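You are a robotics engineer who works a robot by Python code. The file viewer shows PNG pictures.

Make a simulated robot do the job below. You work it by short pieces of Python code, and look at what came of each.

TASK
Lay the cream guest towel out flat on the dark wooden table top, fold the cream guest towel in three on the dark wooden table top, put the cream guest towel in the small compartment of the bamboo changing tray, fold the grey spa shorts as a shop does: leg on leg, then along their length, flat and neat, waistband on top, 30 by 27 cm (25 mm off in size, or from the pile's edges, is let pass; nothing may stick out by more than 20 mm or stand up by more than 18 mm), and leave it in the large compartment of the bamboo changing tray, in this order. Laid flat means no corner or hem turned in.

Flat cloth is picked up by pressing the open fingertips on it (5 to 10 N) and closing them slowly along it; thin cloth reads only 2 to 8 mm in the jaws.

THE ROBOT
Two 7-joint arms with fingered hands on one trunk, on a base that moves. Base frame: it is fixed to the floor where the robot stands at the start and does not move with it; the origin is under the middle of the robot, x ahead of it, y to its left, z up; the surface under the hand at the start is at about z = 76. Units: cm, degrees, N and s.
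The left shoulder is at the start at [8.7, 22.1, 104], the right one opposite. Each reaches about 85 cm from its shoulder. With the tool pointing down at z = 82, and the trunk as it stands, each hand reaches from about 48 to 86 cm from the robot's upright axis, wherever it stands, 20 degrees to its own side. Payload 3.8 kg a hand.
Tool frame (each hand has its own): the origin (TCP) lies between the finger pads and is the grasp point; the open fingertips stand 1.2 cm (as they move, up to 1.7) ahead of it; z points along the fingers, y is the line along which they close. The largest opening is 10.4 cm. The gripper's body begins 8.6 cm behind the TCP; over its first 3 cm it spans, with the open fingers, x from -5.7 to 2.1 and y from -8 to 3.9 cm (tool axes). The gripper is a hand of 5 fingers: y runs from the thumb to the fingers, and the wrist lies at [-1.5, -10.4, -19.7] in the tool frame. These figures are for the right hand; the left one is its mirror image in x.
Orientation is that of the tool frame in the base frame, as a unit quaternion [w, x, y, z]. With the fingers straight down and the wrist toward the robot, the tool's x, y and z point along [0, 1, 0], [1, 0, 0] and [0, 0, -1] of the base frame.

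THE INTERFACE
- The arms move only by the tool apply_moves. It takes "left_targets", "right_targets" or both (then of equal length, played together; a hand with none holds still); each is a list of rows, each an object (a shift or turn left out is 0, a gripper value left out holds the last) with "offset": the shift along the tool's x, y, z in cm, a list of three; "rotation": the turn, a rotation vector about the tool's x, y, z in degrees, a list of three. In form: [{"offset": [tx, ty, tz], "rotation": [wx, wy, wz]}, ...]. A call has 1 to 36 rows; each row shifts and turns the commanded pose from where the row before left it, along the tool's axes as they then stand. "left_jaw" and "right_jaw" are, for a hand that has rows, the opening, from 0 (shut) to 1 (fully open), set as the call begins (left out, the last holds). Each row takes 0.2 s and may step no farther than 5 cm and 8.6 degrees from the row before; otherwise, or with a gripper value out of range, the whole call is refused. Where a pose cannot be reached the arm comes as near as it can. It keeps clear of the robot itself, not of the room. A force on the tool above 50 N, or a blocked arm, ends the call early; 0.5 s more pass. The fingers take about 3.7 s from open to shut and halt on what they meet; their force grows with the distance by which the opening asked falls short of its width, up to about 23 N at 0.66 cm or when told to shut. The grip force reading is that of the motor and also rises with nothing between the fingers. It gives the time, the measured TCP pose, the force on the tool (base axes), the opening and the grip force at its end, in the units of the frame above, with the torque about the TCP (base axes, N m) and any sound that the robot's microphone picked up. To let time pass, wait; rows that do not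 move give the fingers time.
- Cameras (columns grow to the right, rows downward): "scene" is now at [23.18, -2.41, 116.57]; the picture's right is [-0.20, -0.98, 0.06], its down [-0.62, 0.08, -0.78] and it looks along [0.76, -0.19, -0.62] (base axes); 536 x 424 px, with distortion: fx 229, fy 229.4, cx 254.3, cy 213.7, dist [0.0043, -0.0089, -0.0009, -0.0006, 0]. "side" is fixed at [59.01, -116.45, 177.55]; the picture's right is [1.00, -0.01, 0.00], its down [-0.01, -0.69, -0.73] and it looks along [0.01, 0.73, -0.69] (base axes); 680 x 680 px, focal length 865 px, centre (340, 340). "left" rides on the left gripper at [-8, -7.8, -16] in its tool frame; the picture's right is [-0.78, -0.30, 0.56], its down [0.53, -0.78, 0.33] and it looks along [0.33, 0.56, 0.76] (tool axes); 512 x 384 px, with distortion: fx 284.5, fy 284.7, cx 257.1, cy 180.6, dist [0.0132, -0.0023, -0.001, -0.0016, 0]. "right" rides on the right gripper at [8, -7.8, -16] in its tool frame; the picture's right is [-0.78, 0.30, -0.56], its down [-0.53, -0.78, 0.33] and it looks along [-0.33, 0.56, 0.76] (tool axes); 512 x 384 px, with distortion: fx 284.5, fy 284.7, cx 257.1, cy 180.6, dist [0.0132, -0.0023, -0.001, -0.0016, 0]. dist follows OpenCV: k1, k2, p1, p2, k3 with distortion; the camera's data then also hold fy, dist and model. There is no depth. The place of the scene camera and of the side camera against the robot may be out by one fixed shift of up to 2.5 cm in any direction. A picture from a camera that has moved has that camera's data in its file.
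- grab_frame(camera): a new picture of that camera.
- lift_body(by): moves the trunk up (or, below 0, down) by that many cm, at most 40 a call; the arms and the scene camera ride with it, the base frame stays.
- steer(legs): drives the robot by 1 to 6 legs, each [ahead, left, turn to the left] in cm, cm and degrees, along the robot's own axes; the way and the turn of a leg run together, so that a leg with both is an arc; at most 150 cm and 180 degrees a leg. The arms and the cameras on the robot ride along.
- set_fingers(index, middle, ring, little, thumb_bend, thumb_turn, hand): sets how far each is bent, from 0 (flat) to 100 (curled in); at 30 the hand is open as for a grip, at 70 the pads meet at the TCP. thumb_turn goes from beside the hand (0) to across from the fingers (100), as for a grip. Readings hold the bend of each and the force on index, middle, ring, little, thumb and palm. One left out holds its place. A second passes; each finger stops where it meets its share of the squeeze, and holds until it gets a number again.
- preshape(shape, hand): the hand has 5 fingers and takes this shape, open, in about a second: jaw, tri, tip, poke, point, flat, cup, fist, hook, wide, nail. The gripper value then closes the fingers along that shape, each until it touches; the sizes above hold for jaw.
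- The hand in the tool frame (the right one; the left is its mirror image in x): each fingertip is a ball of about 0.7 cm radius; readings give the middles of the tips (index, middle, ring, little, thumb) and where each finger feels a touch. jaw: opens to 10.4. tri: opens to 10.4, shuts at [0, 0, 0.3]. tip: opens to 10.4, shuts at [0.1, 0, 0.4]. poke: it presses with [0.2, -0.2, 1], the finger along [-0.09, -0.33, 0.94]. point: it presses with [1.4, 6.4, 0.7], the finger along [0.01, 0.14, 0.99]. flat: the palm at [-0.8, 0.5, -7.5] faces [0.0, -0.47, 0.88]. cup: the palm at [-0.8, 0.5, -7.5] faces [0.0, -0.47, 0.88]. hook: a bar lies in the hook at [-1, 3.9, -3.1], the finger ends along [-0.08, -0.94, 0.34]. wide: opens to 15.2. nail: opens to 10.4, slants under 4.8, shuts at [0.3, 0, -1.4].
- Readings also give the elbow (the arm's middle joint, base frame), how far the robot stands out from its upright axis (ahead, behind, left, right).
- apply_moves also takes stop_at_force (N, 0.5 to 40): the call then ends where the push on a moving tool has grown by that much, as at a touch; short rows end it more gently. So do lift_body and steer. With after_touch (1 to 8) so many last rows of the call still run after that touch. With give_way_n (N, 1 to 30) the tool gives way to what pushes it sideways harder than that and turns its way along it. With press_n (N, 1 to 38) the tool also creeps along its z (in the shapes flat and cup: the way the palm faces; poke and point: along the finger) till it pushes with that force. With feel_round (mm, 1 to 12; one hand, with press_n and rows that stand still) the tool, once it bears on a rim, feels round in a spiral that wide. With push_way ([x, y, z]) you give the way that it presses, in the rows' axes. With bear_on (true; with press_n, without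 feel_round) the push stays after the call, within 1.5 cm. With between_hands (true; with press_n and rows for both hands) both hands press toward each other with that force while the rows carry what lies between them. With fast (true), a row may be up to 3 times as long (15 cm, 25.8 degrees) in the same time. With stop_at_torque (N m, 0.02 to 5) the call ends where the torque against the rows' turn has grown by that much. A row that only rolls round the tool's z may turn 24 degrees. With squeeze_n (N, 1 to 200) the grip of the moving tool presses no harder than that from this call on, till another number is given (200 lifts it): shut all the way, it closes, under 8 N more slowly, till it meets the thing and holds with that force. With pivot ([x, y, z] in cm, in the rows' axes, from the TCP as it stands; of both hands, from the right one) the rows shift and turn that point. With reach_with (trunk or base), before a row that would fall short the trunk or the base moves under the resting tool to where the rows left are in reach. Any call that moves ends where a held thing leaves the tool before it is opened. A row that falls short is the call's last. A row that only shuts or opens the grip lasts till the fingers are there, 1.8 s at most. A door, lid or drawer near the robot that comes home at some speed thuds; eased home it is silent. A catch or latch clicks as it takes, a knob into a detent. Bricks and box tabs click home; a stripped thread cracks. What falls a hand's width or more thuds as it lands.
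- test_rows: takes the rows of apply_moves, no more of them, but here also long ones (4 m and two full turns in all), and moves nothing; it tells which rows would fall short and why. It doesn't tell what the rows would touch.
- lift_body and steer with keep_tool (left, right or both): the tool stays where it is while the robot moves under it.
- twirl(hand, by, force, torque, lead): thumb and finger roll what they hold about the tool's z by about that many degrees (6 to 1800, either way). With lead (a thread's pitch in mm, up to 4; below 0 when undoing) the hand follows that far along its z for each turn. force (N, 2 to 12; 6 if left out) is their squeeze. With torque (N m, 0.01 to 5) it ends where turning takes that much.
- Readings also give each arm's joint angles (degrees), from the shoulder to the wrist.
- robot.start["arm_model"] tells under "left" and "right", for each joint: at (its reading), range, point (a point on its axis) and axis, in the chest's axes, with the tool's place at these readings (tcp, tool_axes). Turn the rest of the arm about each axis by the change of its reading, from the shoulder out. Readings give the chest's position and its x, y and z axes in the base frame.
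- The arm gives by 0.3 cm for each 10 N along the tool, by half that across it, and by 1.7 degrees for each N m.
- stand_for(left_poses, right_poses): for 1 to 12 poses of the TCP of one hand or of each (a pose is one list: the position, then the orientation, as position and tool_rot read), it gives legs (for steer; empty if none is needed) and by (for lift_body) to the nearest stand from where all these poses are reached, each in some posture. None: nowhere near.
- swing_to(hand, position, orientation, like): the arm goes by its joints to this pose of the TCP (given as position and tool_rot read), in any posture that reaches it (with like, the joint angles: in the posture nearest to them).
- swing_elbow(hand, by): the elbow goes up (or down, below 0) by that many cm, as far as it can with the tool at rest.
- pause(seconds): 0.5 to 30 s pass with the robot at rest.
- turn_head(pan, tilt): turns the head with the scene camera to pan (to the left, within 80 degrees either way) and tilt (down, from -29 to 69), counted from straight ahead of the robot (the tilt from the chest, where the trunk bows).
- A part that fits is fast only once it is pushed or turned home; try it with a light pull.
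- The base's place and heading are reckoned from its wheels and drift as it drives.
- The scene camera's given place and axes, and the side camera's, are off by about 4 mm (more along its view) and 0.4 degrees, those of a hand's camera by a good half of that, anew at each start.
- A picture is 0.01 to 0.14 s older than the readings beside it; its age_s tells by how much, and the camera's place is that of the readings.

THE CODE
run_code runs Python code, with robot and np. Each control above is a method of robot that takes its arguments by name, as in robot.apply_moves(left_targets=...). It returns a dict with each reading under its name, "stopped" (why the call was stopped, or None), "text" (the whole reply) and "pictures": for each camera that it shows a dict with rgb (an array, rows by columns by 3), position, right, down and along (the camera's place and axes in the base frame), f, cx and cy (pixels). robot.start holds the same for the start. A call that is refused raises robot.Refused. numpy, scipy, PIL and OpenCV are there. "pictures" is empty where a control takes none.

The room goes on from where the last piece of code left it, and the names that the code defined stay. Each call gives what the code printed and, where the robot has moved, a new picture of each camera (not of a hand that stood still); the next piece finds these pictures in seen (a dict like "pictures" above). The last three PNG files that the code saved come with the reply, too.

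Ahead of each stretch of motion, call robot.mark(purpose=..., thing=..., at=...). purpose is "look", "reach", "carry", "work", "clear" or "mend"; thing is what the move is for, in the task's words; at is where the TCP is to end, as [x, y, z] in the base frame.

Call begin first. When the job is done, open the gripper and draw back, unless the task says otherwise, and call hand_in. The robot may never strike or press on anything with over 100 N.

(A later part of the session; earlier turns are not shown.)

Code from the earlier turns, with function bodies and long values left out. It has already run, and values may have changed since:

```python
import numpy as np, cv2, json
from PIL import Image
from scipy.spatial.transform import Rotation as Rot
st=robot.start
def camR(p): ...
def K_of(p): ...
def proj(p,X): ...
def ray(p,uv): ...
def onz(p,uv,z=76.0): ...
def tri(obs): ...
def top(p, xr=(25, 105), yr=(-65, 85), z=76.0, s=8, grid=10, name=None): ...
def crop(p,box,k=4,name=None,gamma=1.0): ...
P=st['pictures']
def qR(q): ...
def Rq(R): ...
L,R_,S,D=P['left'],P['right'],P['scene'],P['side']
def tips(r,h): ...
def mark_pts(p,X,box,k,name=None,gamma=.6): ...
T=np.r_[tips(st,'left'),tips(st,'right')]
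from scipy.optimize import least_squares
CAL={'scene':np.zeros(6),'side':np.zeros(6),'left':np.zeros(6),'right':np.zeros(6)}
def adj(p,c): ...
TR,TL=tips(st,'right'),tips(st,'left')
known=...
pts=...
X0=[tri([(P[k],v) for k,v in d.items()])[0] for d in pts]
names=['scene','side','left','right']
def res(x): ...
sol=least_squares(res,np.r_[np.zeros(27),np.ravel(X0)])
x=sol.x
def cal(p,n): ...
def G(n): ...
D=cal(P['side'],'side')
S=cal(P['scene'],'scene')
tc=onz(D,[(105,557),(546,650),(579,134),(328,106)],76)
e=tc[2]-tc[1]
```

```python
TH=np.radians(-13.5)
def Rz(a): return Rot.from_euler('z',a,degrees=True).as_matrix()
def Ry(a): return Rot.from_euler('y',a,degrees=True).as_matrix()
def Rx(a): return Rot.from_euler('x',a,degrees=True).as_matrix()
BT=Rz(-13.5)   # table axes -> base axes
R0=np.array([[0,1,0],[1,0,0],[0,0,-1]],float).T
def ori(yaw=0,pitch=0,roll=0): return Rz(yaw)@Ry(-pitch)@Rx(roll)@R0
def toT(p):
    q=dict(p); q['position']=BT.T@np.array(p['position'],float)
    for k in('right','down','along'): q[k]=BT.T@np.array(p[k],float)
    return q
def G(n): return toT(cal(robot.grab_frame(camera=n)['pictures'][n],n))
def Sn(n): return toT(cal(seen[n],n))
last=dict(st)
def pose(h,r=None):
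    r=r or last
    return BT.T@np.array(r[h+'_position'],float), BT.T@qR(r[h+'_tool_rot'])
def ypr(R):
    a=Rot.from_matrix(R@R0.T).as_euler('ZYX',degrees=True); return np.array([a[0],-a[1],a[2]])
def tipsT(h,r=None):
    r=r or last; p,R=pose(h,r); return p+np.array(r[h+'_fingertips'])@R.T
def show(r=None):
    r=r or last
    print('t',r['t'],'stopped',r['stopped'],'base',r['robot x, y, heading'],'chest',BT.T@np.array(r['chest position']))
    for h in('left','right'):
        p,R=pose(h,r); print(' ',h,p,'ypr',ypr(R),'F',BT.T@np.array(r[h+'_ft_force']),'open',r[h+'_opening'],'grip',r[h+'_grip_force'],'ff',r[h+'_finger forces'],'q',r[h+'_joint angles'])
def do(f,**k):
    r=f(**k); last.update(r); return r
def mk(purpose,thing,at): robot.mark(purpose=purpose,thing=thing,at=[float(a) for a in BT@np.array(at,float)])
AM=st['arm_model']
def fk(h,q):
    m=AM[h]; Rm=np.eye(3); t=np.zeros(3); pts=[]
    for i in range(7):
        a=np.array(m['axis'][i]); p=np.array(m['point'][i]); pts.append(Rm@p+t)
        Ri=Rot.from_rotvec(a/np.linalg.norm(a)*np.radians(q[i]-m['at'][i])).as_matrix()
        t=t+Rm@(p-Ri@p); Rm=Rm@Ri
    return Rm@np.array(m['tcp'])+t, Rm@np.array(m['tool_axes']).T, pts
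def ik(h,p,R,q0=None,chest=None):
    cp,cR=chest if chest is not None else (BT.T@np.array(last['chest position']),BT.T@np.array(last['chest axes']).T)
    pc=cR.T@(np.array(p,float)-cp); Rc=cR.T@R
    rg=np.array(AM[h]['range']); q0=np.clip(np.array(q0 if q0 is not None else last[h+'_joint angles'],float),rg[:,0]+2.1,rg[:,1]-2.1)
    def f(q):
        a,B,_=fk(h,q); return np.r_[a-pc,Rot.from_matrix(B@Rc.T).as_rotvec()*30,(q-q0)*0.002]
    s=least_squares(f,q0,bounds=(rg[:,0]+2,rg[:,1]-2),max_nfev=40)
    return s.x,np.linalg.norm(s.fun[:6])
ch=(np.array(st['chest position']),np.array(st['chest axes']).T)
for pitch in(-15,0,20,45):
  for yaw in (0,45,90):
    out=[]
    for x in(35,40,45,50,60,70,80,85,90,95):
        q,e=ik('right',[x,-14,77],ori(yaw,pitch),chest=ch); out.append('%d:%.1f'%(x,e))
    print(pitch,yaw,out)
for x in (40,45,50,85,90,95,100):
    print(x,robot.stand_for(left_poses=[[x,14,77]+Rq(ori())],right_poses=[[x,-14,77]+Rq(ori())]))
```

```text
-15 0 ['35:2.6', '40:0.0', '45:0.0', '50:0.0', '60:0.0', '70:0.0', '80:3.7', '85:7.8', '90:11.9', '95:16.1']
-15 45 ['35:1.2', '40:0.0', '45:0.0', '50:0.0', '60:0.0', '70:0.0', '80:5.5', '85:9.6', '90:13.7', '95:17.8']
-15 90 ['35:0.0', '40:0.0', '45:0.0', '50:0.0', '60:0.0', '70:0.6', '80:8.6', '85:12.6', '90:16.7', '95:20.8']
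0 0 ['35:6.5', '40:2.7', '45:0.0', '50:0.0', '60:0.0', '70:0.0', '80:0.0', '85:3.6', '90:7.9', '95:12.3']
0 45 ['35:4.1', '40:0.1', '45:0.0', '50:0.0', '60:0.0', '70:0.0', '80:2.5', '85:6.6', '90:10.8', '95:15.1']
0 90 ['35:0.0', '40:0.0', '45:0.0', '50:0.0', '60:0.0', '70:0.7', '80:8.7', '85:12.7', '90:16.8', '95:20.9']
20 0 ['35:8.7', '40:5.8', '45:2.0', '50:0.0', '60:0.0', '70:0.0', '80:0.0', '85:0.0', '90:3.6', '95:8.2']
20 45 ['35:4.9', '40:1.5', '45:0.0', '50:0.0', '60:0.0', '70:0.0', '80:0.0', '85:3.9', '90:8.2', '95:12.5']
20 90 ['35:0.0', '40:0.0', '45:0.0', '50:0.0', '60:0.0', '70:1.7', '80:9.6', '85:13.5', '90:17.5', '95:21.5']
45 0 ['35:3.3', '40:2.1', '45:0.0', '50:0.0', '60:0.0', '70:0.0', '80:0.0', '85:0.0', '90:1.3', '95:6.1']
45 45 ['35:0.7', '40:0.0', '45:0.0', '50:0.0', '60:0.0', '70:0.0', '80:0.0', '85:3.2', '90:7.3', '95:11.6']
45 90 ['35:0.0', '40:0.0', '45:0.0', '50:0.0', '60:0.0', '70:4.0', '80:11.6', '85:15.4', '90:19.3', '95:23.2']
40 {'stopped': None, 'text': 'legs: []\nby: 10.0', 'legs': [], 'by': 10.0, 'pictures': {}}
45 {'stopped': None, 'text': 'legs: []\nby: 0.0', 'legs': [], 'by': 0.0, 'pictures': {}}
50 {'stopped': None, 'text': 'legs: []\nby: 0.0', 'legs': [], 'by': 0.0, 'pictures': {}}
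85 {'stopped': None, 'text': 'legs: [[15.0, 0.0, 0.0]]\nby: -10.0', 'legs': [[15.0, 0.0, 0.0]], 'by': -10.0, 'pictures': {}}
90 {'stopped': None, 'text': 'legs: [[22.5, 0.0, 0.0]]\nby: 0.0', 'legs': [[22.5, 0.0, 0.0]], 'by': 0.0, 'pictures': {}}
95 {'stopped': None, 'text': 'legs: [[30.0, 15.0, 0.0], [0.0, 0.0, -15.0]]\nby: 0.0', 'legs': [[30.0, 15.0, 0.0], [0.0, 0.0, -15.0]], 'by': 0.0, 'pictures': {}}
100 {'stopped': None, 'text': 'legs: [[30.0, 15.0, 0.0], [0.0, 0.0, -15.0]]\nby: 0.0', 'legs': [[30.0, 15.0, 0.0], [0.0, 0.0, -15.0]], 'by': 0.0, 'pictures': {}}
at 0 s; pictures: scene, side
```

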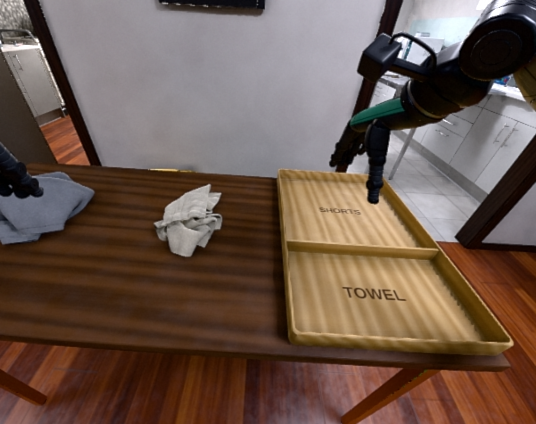

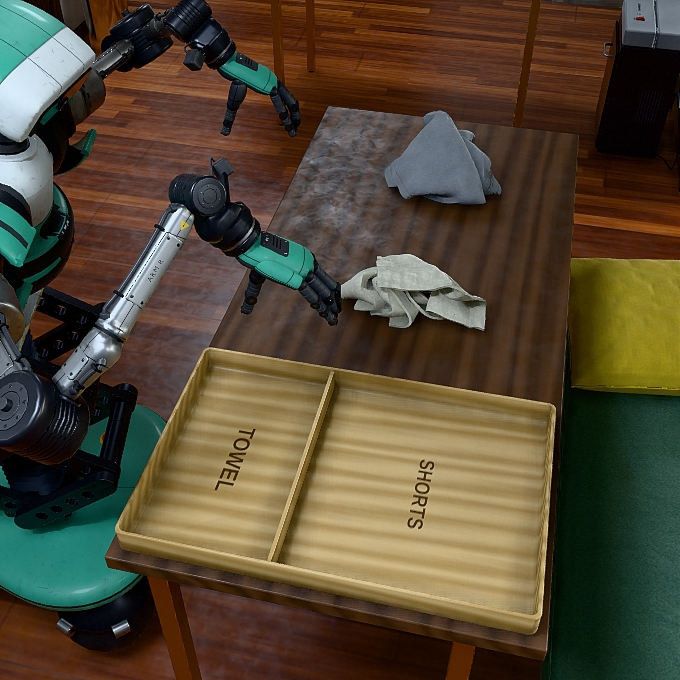

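```python
from scipy.spatial.transform import Slerp, RotationSpline
from scipy.interpolate import PchipInterpolator, CubicSpline
def ang(A,B): return np.degrees(np.linalg.norm(Rot.from_matrix(A.T@B).as_rotvec()))
def rows_of(p0,Ra,poses):
    rows=[]
    for p,R in poses:
        rows.append({'offset':[float(a) for a in Ra.T@(p-p0)],'rotation':[float(a) for a in np.degrees(Rot.from_matrix(Ra.T@R).as_rotvec())]})
        p0,Ra=p,R
    return rows
def plan(W,v=4.0,w=7.5,n=None,ease=True,lin=False):
    # W: hand -> list of (pos,R or None); all lists equally long
    K={}
    for h,ws in W.items():
        p,R=pose(h); ps=[p]; Rs=[R]
        for a,B in ws:
            ps.append(np.array(a,float) if a is not None else ps[-1]); Rs.append(B if B is not None else Rs[-1])
        K[h]=(np.array(ps),Rs)
    m=len(next(iter(K.values()))[0])
    seg=[max(max(np.linalg.norm(ps[i+1]-ps[i])/v,ang(Rs[i],Rs[i+1])/w) for ps,Rs in K.values())+1e-3 for i in range(m-1)]
    s=np.r_[0,np.cumsum(seg)]
    N=n or max(2,int(np.ceil(s[-1]))+(2 if ease else 0))
    while True:
        wt=np.ones(N)
        if ease and N>=5: wt[0]=wt[-1]=.35; wt[1]=wt[-2]=.75
        t=np.cumsum(wt)/wt.sum()*s[-1]; t[-1]=s[-1]
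        out={}; PO={}; ok=True
        for h,(ps,Rs) in K.items():
            pp=np.array([np.interp(t,s,ps[:,i]) for i in range(3)]).T if (lin or m==2) else PchipInterpolator(s,ps)(t)
            RR=Slerp(s,Rot.from_matrix(Rs))(np.clip(t,0,s[-1])).as_matrix()
            PO[h]=list(zip(pp,RR)); out[h]=rows_of(ps[0],Rs[0],PO[h])
            ok&=all(np.linalg.norm(r['offset'])<4.95 and np.linalg.norm(r['rotation'])<8.5 for r in out[h])
        if ok: return out,PO
        N+=1
def chk(W,**k):
    rows,PO=plan(W,**k); N=len(next(iter(rows.values())))
    if N>36: rows={h:r[:36] for h,r in rows.items()}
    print(N,'rows:',robot.test_rows(**{h+'_targets':r for h,r in rows.items()})['text'])
def go(W,v=4.0,w=7.5,n=None,ease=True,lin=False,jaw=None,hold=0,quiet=False,**k):
    rows,PO=plan(W,v,w,n,ease,lin)
    for h in rows: rows[h]+= [{'offset':[0,0,0]}]*hold
    N=len(next(iter(rows.values())))
    for i in range(0,N,36):
        a={h+'_targets':r[i:i+36] for h,r in rows.items()}
        if jaw and i==0: a.update({h+'_jaw':float(j) for h,j in jaw.items()})
        r=do(robot.apply_moves,**a,**k)
        if r['stopped']: break
    if not quiet:
        show()
        print('  err',{h:np.round(pose(h)[0]-PO[h][-1][0],2).tolist() for h in PO})
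    return r
def still(hs,n=1,jaw=None,**k):
    a={h+'_targets':[{'offset':[0,0,0]}]*n for h in hs}
    if jaw: a.update({h+'_jaw':float(j) for h,j in jaw.items()})
    return do(robot.apply_moves,**a,**k)
def baseT():
    b=last['robot x, y, heading']; return BT.T@np.array([b[0],b[1],0]), b[2]+13.5
def drive(u,v,hd=0,**k):
    b,h=baseT(); th=hd-h; d=Rz(-h-th/2)@(np.array([u,v,0])-b)/np.sinc(np.radians(th/2)/np.pi)
    return do(robot.steer,legs=[[float(d[0]),float(d[1]),float(th)]],**k)
mk('reach','cream guest towel',[58,-2,100])
r=drive(5,23); print(r['text'][:200])
do(robot.turn_head,pan=0,tilt=27); show()
```

```text
t: 2.4
left_position: [60.23, 30.82, 101.01]
left_tool_rot: [-0.003, 0.784, 0.62, 0.002]
left_ft_force: [0.0, 0.1, 0.2]
left_wrist_torque: [-0.01, 0.01, 0.0]
left_opening: 10.38
left_grip_force: 0.1
l
t 3.5 stopped None base [10.67, 21.92, -13.7] chest [  9.94  23.63 105.03]
  left [ 51.39  44.05 100.99] ypr [ 0.18 -0.13  0.39] F [0.05 0.22 0.1 ] open 10.38 grip 0.0 ff [0.0, 0.0, 0.0, 0.0, 0.1, 0.1] q [108.5, 66.7, -59.1, 129.4, 79.2, -97.6, 58.3]
  right [58.52 -1.44 99.87] ypr [ 0.01  0.34 -0.12] F [-0.1  -0.02  0.1 ] open 10.38 grip 0.1 ff [0.1, 0.0, 0.1, 0.0, 0.1, 0.0] q [89.5, 62.1, -43.1, 116.4, 68.6, -97.0, 43.1]
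at 4 s; pictures: scene, right, left, side
```

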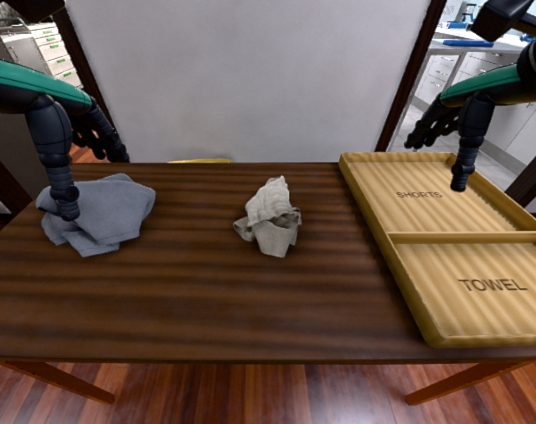

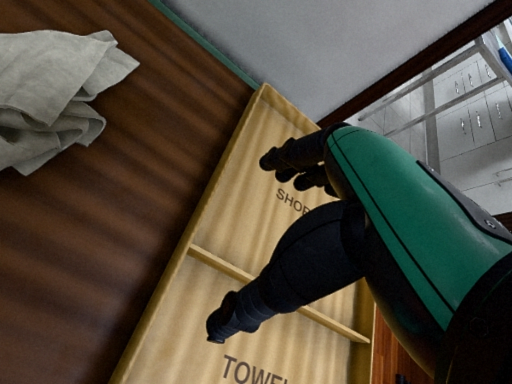

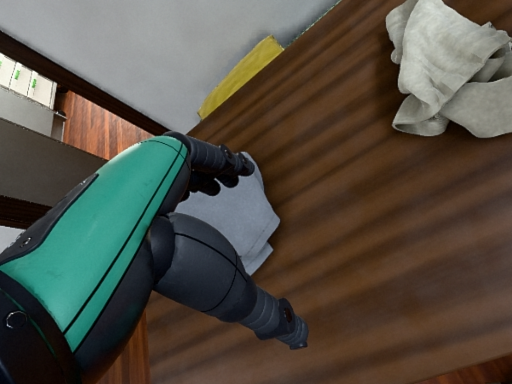

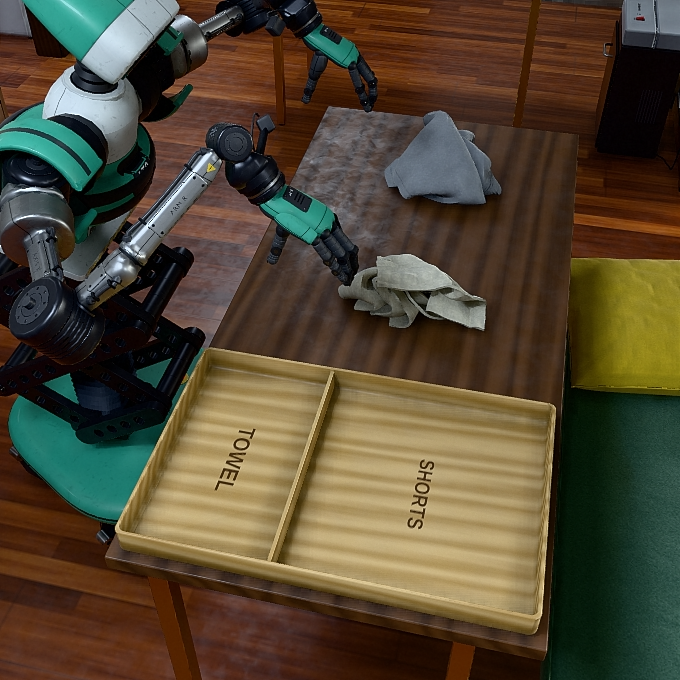

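```python
D,S,R_,L=Sn('side'),Sn('scene'),Sn('right'),Sn('left')
ims=[top(p,(50,100),(-10,40),76.5,12,5) for p in (D,S,R_,L)]
Image.fromarray(np.vstack([np.hstack(ims[:2]),np.hstack(ims[2:])])).save('a.png')
crop(R_,(0,15,160,185),6,'b.png',.8)
print(tri([(D,(484,329.5)),(R_,(139.5,63.5))]))
```

```text
(array([84.72, 15.55, 76.73]), [array([ 1.1, -1.1]), array([0.1, 1.7])])
at 4 s; pictures: a.png, b.png
```

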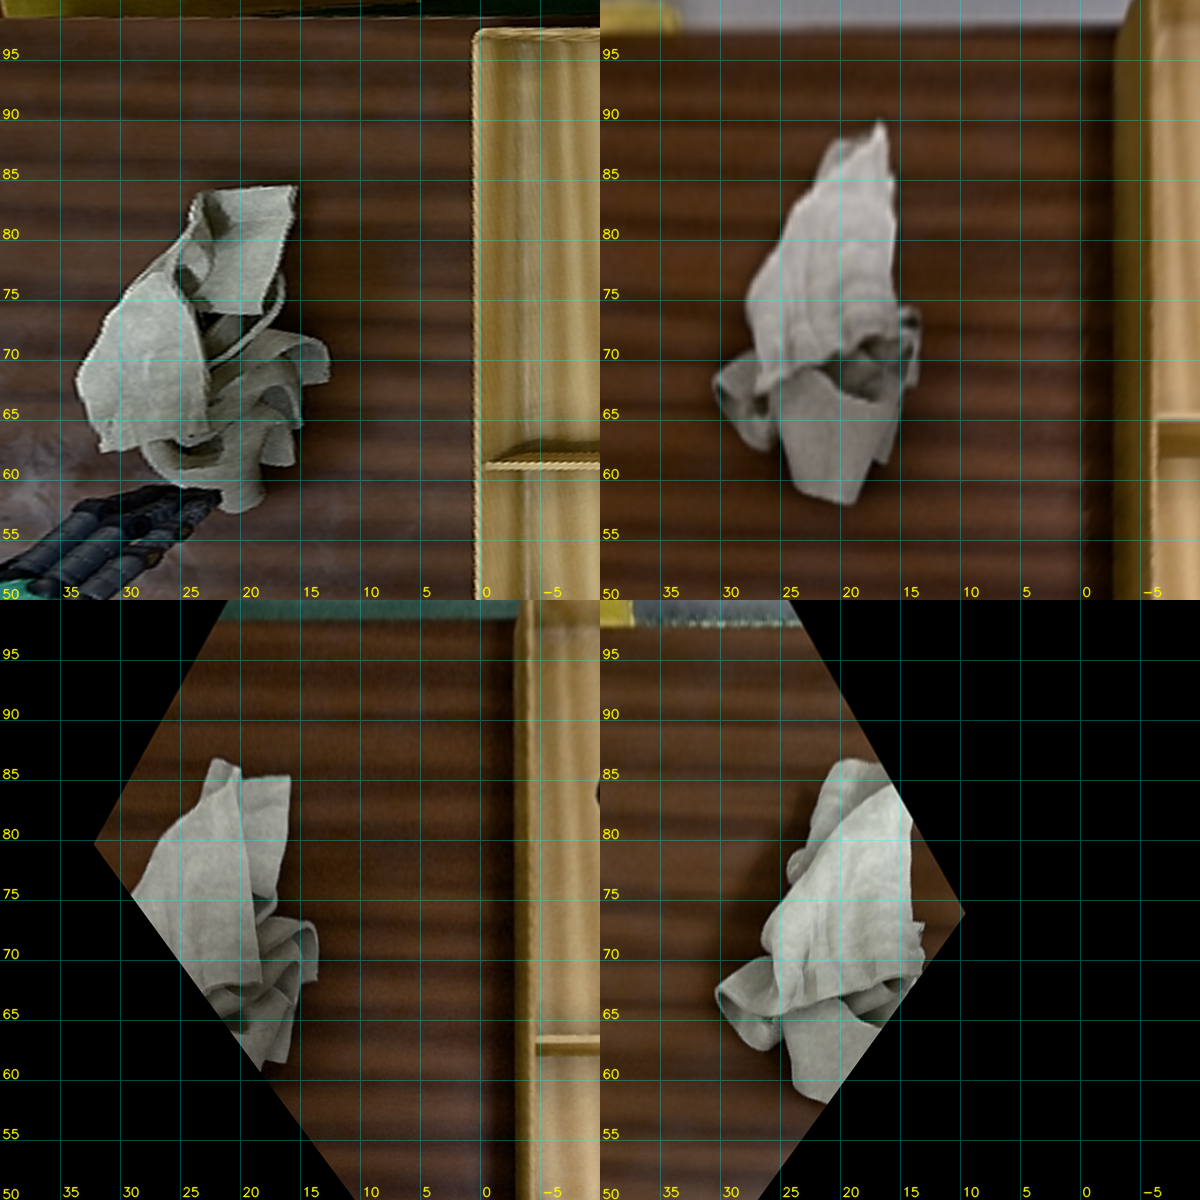

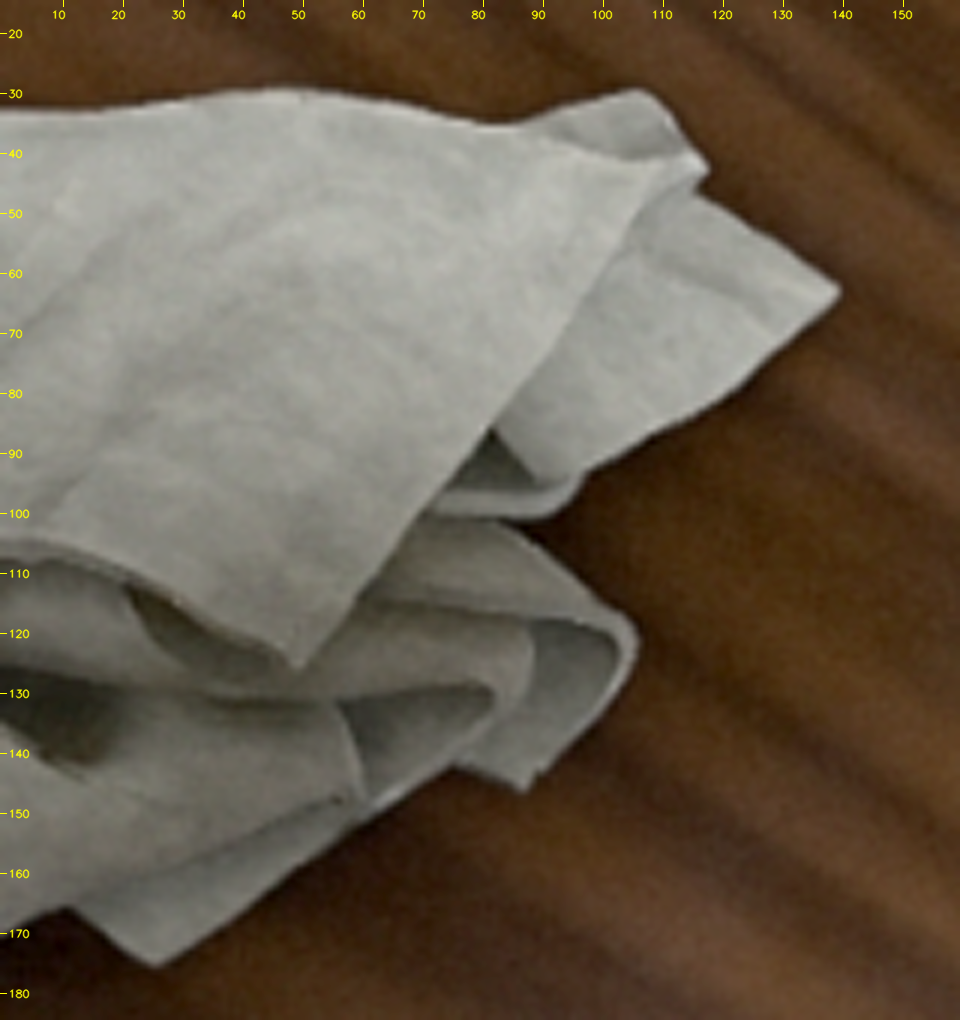

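```python
print(tri([(D,(449,287)),(R_,(108,43)),(S,(282.5,177))]))
print(tri([(D,(427,310)),(R_,(89,95))]))
print(tri([(D,(378,286)),(R_,(49,126))]))
crop(D,(400,265,500,345),10,'a.png')
chk({'right':[([76,10,92],ori(0,5)),([82.3,14.5,81],ori(0,3))]})
```

```text
(array([77.93, 17.84, 83.58]), [array([ 2.8, -2.9]), array([-0.2,  4.8]), array([0.5, 0.3])])
(array([74.27, 17.2 , 77.53]), [array([ 0.5, -0.4]), array([0. , 0.8])])
(array([65.48, 16.46, 81.97]), [array([ 0.8, -0.5]), array([-0. ,  1.5])])
11 rows: every row is in reach
right fingertips at the last pose, as now bent (base frame): [[89.2, -5.8, 81.0], [88.9, -7.5, 80.9], [88.5, -9.2, 81.3], [87.8, -10.6, 83.2], [77.7, -3.7, 80.5]]
at 4 s; pictures: scene, side, a.png
```

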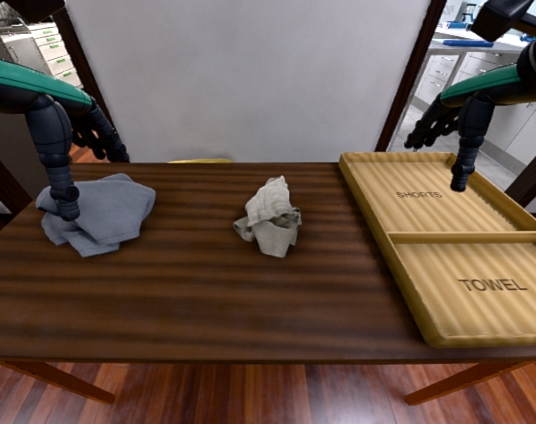

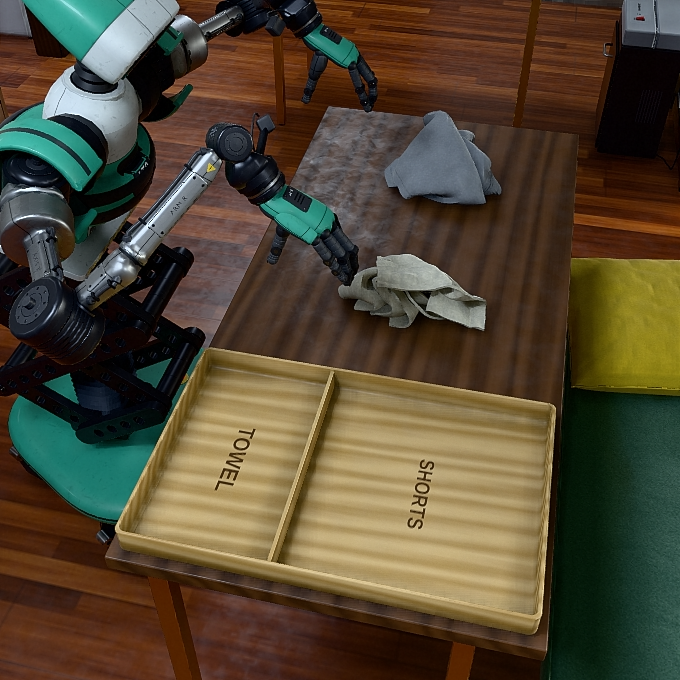

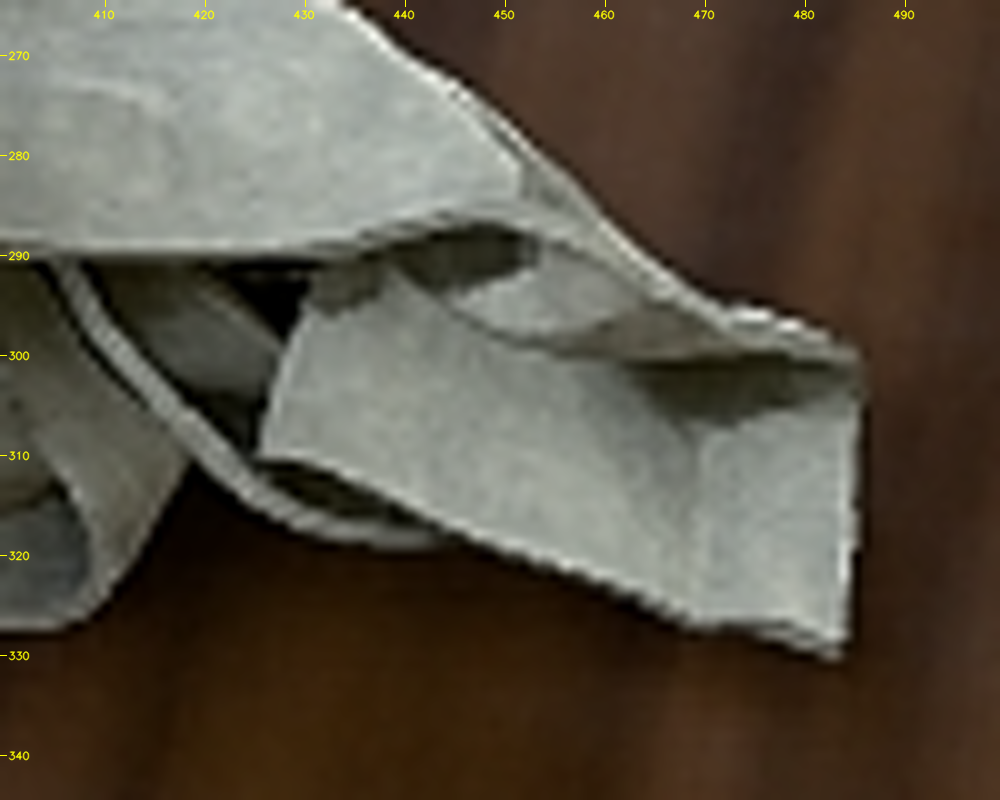

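```python
show()
W={'right':[([59.5,10,94],ori(0,22)),([60.5,17,86.5],ori(0,42))]}
chk(W)
mk('reach','cream guest towel',[60.5,17,86.5])
go(W,jaw={'right':0.42})
print(tipsT('right'))
```

```text
t 3.5 stopped None base [10.67, 21.92, -13.7] chest [  9.94  23.63 105.03]
  left [ 51.39  44.05 100.99] ypr [ 0.18 -0.13  0.39] F [0.05 0.22 0.1 ] open 10.38 grip 0.0 ff [0.0, 0.0, 0.0, 0.0, 0.1, 0.1] q [108.5, 66.7, -59.1, 129.4, 79.2, -97.6, 58.3]
  right [58.52 -1.44 99.87] ypr [ 0.01  0.34 -0.12] F [-0.1  -0.02  0.1 ] open 10.38 grip 0.1 ff [0.1, 0.0, 0.1, 0.0, 0.1, 0.0] q [89.5, 62.1, -43.1, 116.4, 68.6, -97.0, 43.1]
8 rows: every row is in reach
right fingertips at the last pose, as now bent (base frame): [[67.3, 1.9, 90.2], [67.0, 0.3, 90.1], [66.4, -1.3, 90.4], [64.6, -2.5, 91.7], [58.6, 3.4, 82.4]]
t 6.2 stopped None base [10.67, 21.93, -13.7] chest [  9.93  23.63 105.04]
  left [ 51.39  44.05 100.99] ypr [ 0.18 -0.13  0.39] F [0.07 0.12 0.  ] open 10.38 grip 0.1 ff [0.0, 0.0, 0.1, 0.1, 0.1, 0.0] q [108.5, 66.7, -59.1, 129.4, 79.2, -97.6, 58.3]
  right [60.51 16.93 86.48] ypr [-0.04 41.89  0.14] F [ 0.14 -0.58 -0.3 ] open 4.29 grip 0.1 ff [0.1, 0.1, 0.0, 0.0, 0.0, 0.0] q [68.8, 44.0, -74.7, 131.9, -15.0, -84.2, 80.4]
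  err {'right': [0.01, -0.07, -0.02]}
[[62.92 17.5  88.08]
 [62.89 15.81 88.13]
 [62.67 14.24 88.43]
 [62.09 12.75 89.43]
 [58.5  16.91 84.22]]
at 6 s; pictures: scene, right, side
```

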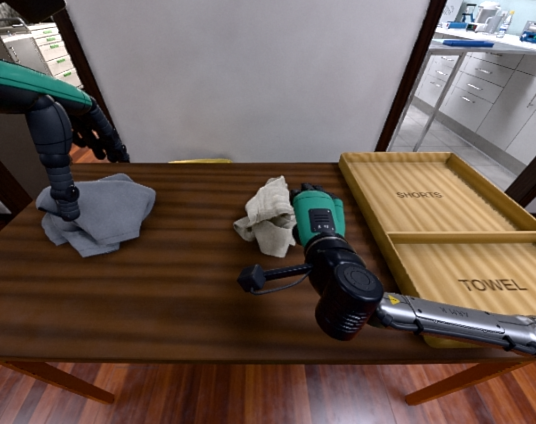

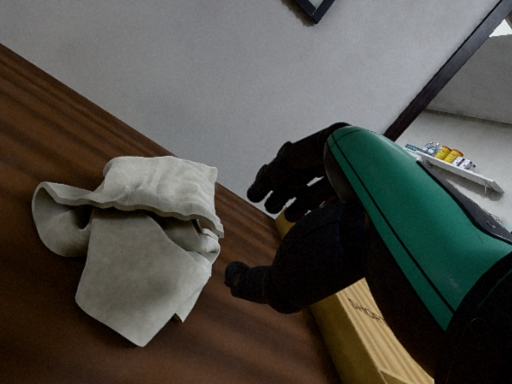

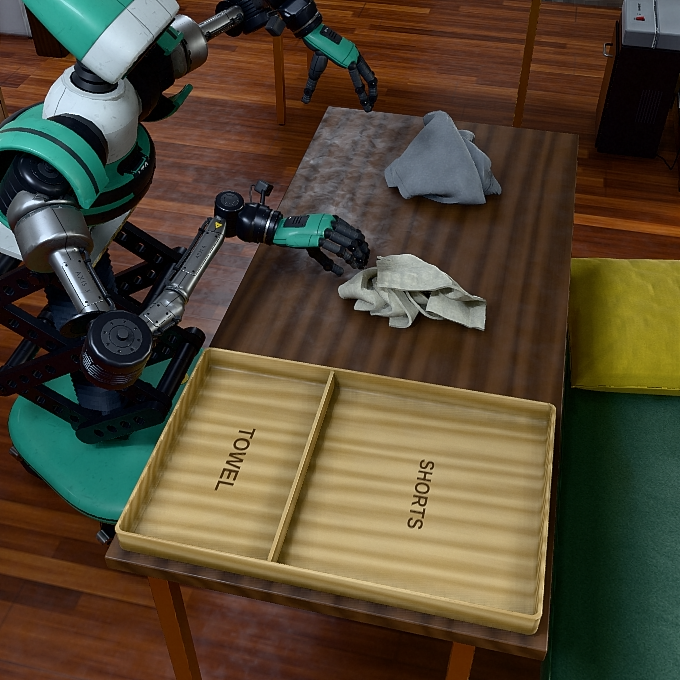

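```python
R2=Sn('right')
crop(R2,(120,150,280,310),6,'a.png',.8)
print(tri([(R_,(49,126)),(R2,(222.5,237))]))
for u in [(210,219),(190,217),(170,214),(150,209)]:
    r=ray(R2,u)[0]; o=R2['position']; print(u,o+r*(65.2-o[0])/r[0])
```

```text
(array([65.33, 16.4 , 82.74]), [array([-0.3, -0.7]), array([0.3, 0.8])])
(210, 219) [65.2  18.39 83.69]
(190, 217) [65.2  19.84 82.95]
(170, 214) [65.2  21.29 82.31]
(150, 209) [65.2  22.79 81.84]
at 6 s; pictures: a.png
```

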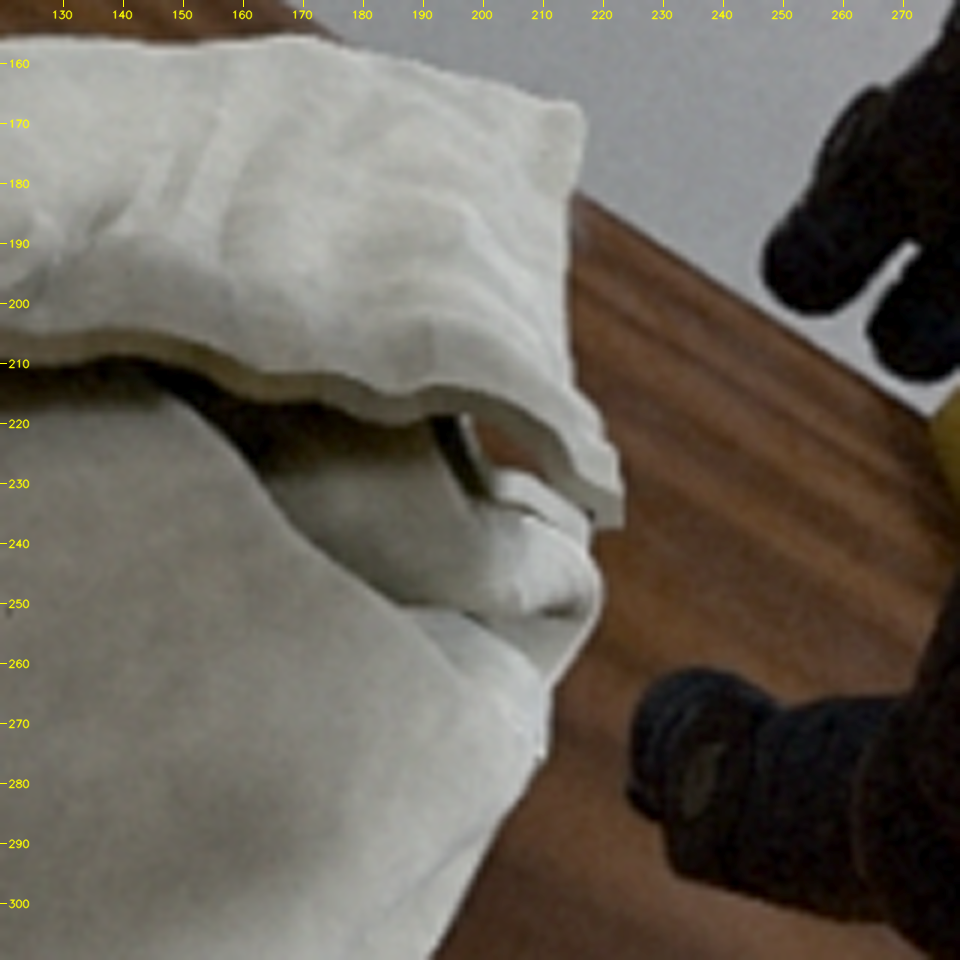

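```python
mk('reach','cream guest towel',[68.2,18.1,84.2])
go({'right':[([64.2,18.1,84.5],ori(0,50)),([68.2,18.1,84.1],ori(0,50))]},v=2.2,w=4)
print(tipsT('right'), BT.T@np.array(last['right_elbow']))
crop(G('right'),(160,120,320,300),5,'a.png',.7)
```

```text
t 8.4 stopped None base [10.67, 21.93, -13.7] chest [  9.92  23.64 105.08]
  left [ 51.38  44.06 100.99] ypr [ 0.18 -0.13  0.39] F [-0.05  0.19 -0.2 ] open 10.38 grip 0.0 ff [0.0, 0.0, 0.0, 0.1, 0.0, 0.1] q [108.4, 66.7, -59.1, 129.4, 79.1, -97.5, 58.3]
  right [68.16 18.11 84.12] ypr [ 0.3  49.88 -0.49] F [-0.01 -1.24  0.2 ] open 4.29 grip 0.0 ff [0.0, 0.1, 0.1, 0.0, 0.0, 0.1] q [69.9, 37.8, -78.6, 113.8, -26.6, -73.2, 88.0]
  err {'right': [-0.04, 0.01, 0.02]}
[[70.32 18.69 86.03]
 [70.28 17.   86.1 ]
 [70.02 15.43 86.37]
 [69.3  13.95 87.29]
 [66.48 18.07 81.61]] [ 34.31 -13.96  90.  ]
at 8 s; pictures: scene, right, side, a.png
```

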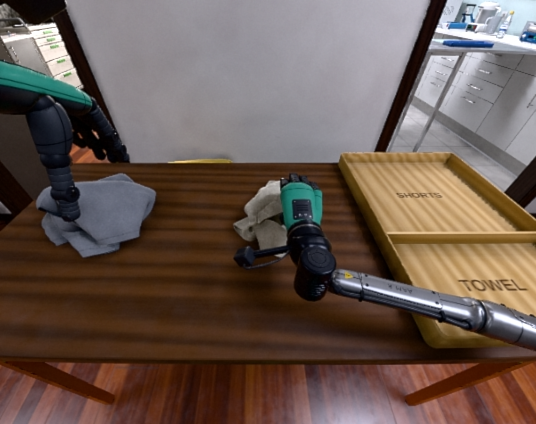

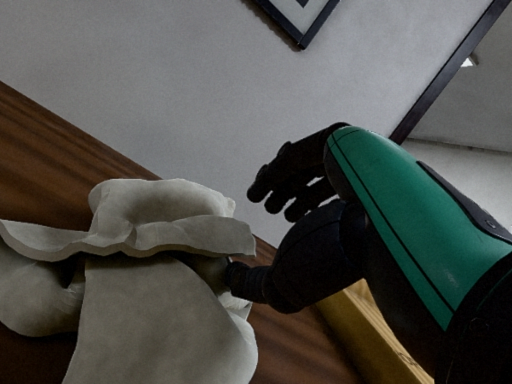

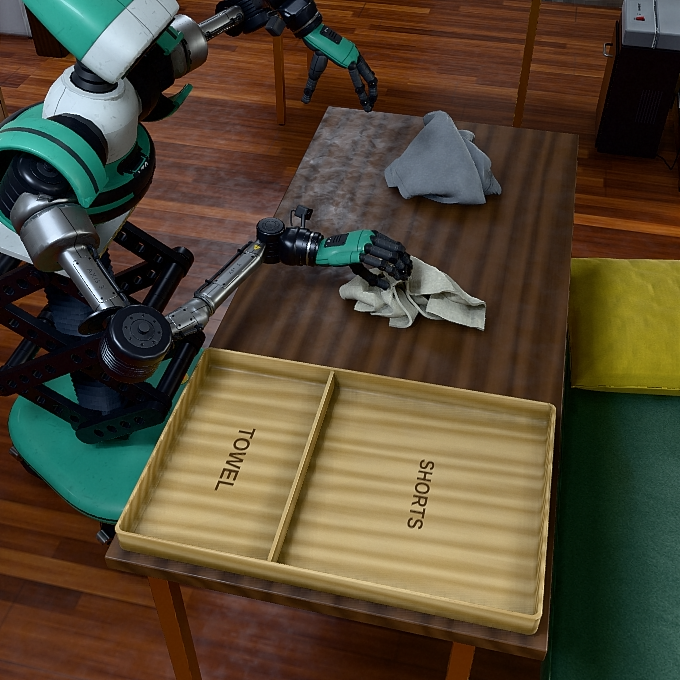

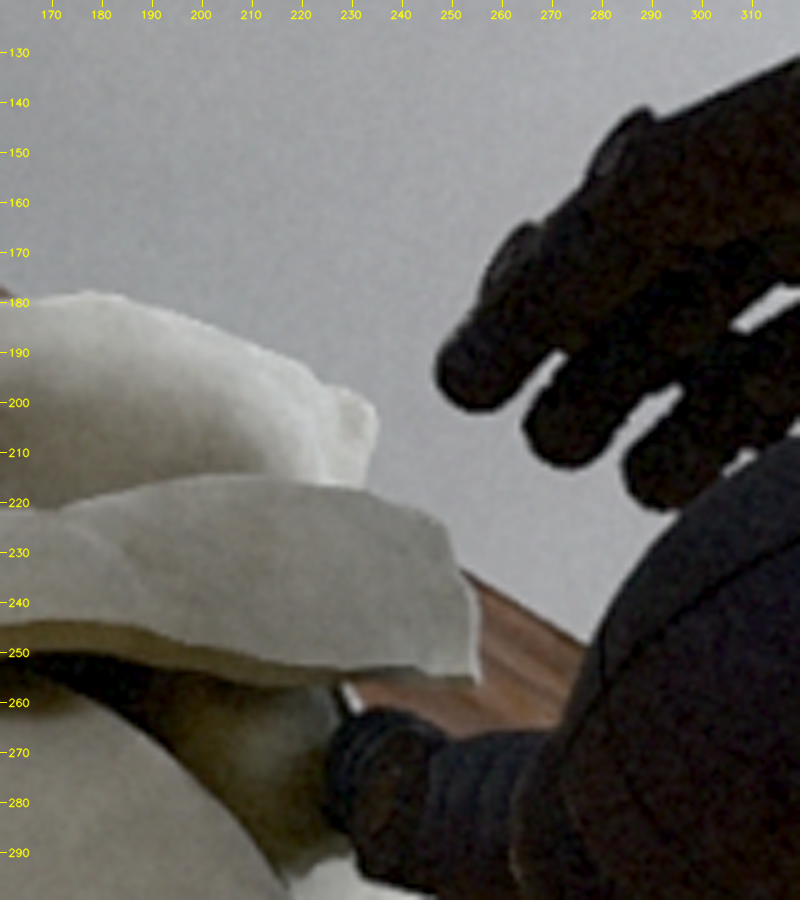

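```python
R3=G('right'); D=G('side')
for u in [(255,256),(247,223),(220,255)]:
    r=ray(R3,u)[0]; o=R3['position']; print(u,[o+r*(uu-o[0])/r[0] for uu in(65,67,69,71)])
mark_pts(D,tipsT('right'),(350,235,450,325),10,'a.png')
print(proj(R3,tipsT('right')),proj(R3,pose('right')[0]))
```

```text
(255, 256) [array([65.  , 18.56, 83.85]), array([67.  , 17.47, 83.21]), array([69.  , 16.38, 82.56]), array([71.  , 15.3 , 81.92])]
(247, 223) [array([65.  , 20.17, 85.22]), array([67.  , 19.31, 84.77]), array([69.  , 18.45, 84.31]), array([71.  , 17.59, 83.86])]
(220, 255) [array([65.  , 20.32, 82.91]), array([67.  , 19.48, 82.14]), array([69.  , 18.65, 81.36]), array([71.  , 17.81, 80.58])]
[[254.59 195.88]
 [272.47 207.03]
 [290.97 215.83]
 [315.93 219.37]
 [234.34 275.92]] [[251.73 232.59]]
at 8 s; pictures: a.png
```

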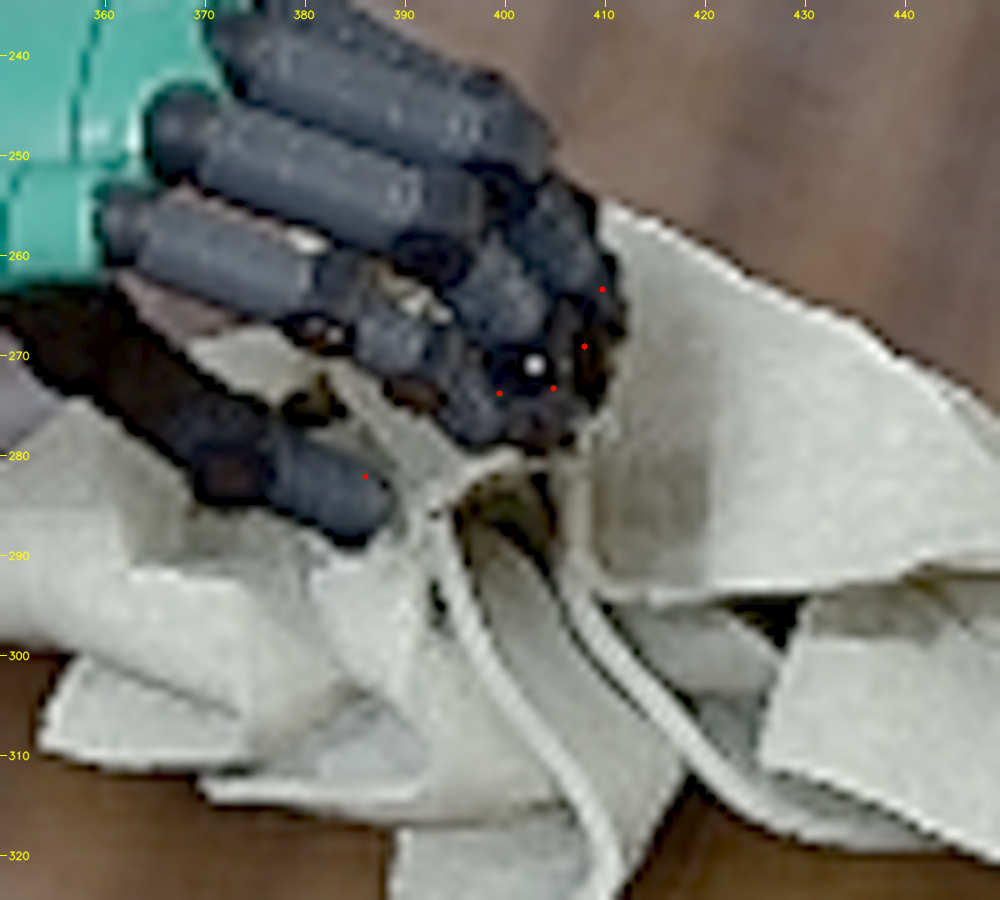

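```python
mk('reach','cream guest towel',[69.6,18.1,83.4])
go({'right':[([69.7,18.1,83.4],ori(0,30))]},v=2,w=6)
still(['right'],2,jaw={'right':0})
show()
crop(G('right'),(160,140,320,320),5,'a.png',.7)
mark_pts(G('side'),tipsT('right'),(350,235,450,325),10,'b.png')
```

```text
t 10.0 stopped None base [10.67, 21.93, -13.7] chest [  9.94  23.65 104.98]
  left [ 51.38  44.06 101.  ] ypr [ 0.18 -0.13  0.39] F [-0.1  -0.02  0.  ] open 10.38 grip 0.0 ff [0.1, 0.0, 0.1, 0.1, 0.1, 0.1] q [108.6, 66.7, -59.0, 129.3, 79.3, -97.7, 58.2]
  right [69.69 18.21 83.39] ypr [-0.14 30.13  0.05] F [ 0.02 -0.51  0.  ] open 4.29 grip 0.1 ff [0.0, 0.0, 0.0, 0.1, 0.0, 0.0] q [76.5, 35.0, -72.3, 109.2, 3.8, -74.0, 74.7]
  err {'right': [-0.01, 0.11, -0.01]}
t 12.6 stopped None base [10.67, 21.93, -13.7] chest [  9.94  23.65 104.98]
  left [ 51.39  44.07 100.99] ypr [ 0.18 -0.13  0.39] F [ 0.02 -0.1   0.  ] open 10.38 grip 0.1 ff [0.0, 0.0, 0.1, 0.0, 0.0, 0.0] q [108.6, 66.7, -59.0, 129.3, 79.3, -97.7, 58.2]
  right [69.71 18.21 83.38] ypr [-0.17 30.19  0.16] F [-0.03 -0.73 -0.1 ] open 0.0 grip 23.0 ff [0.0, 0.0, 0.1, 0.0, 0.1, 0.1] q [76.4, 35.0, -72.4, 109.2, 3.7, -74.0, 74.7]
at 13 s; pictures: scene, right, side, a.png, b.png
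```

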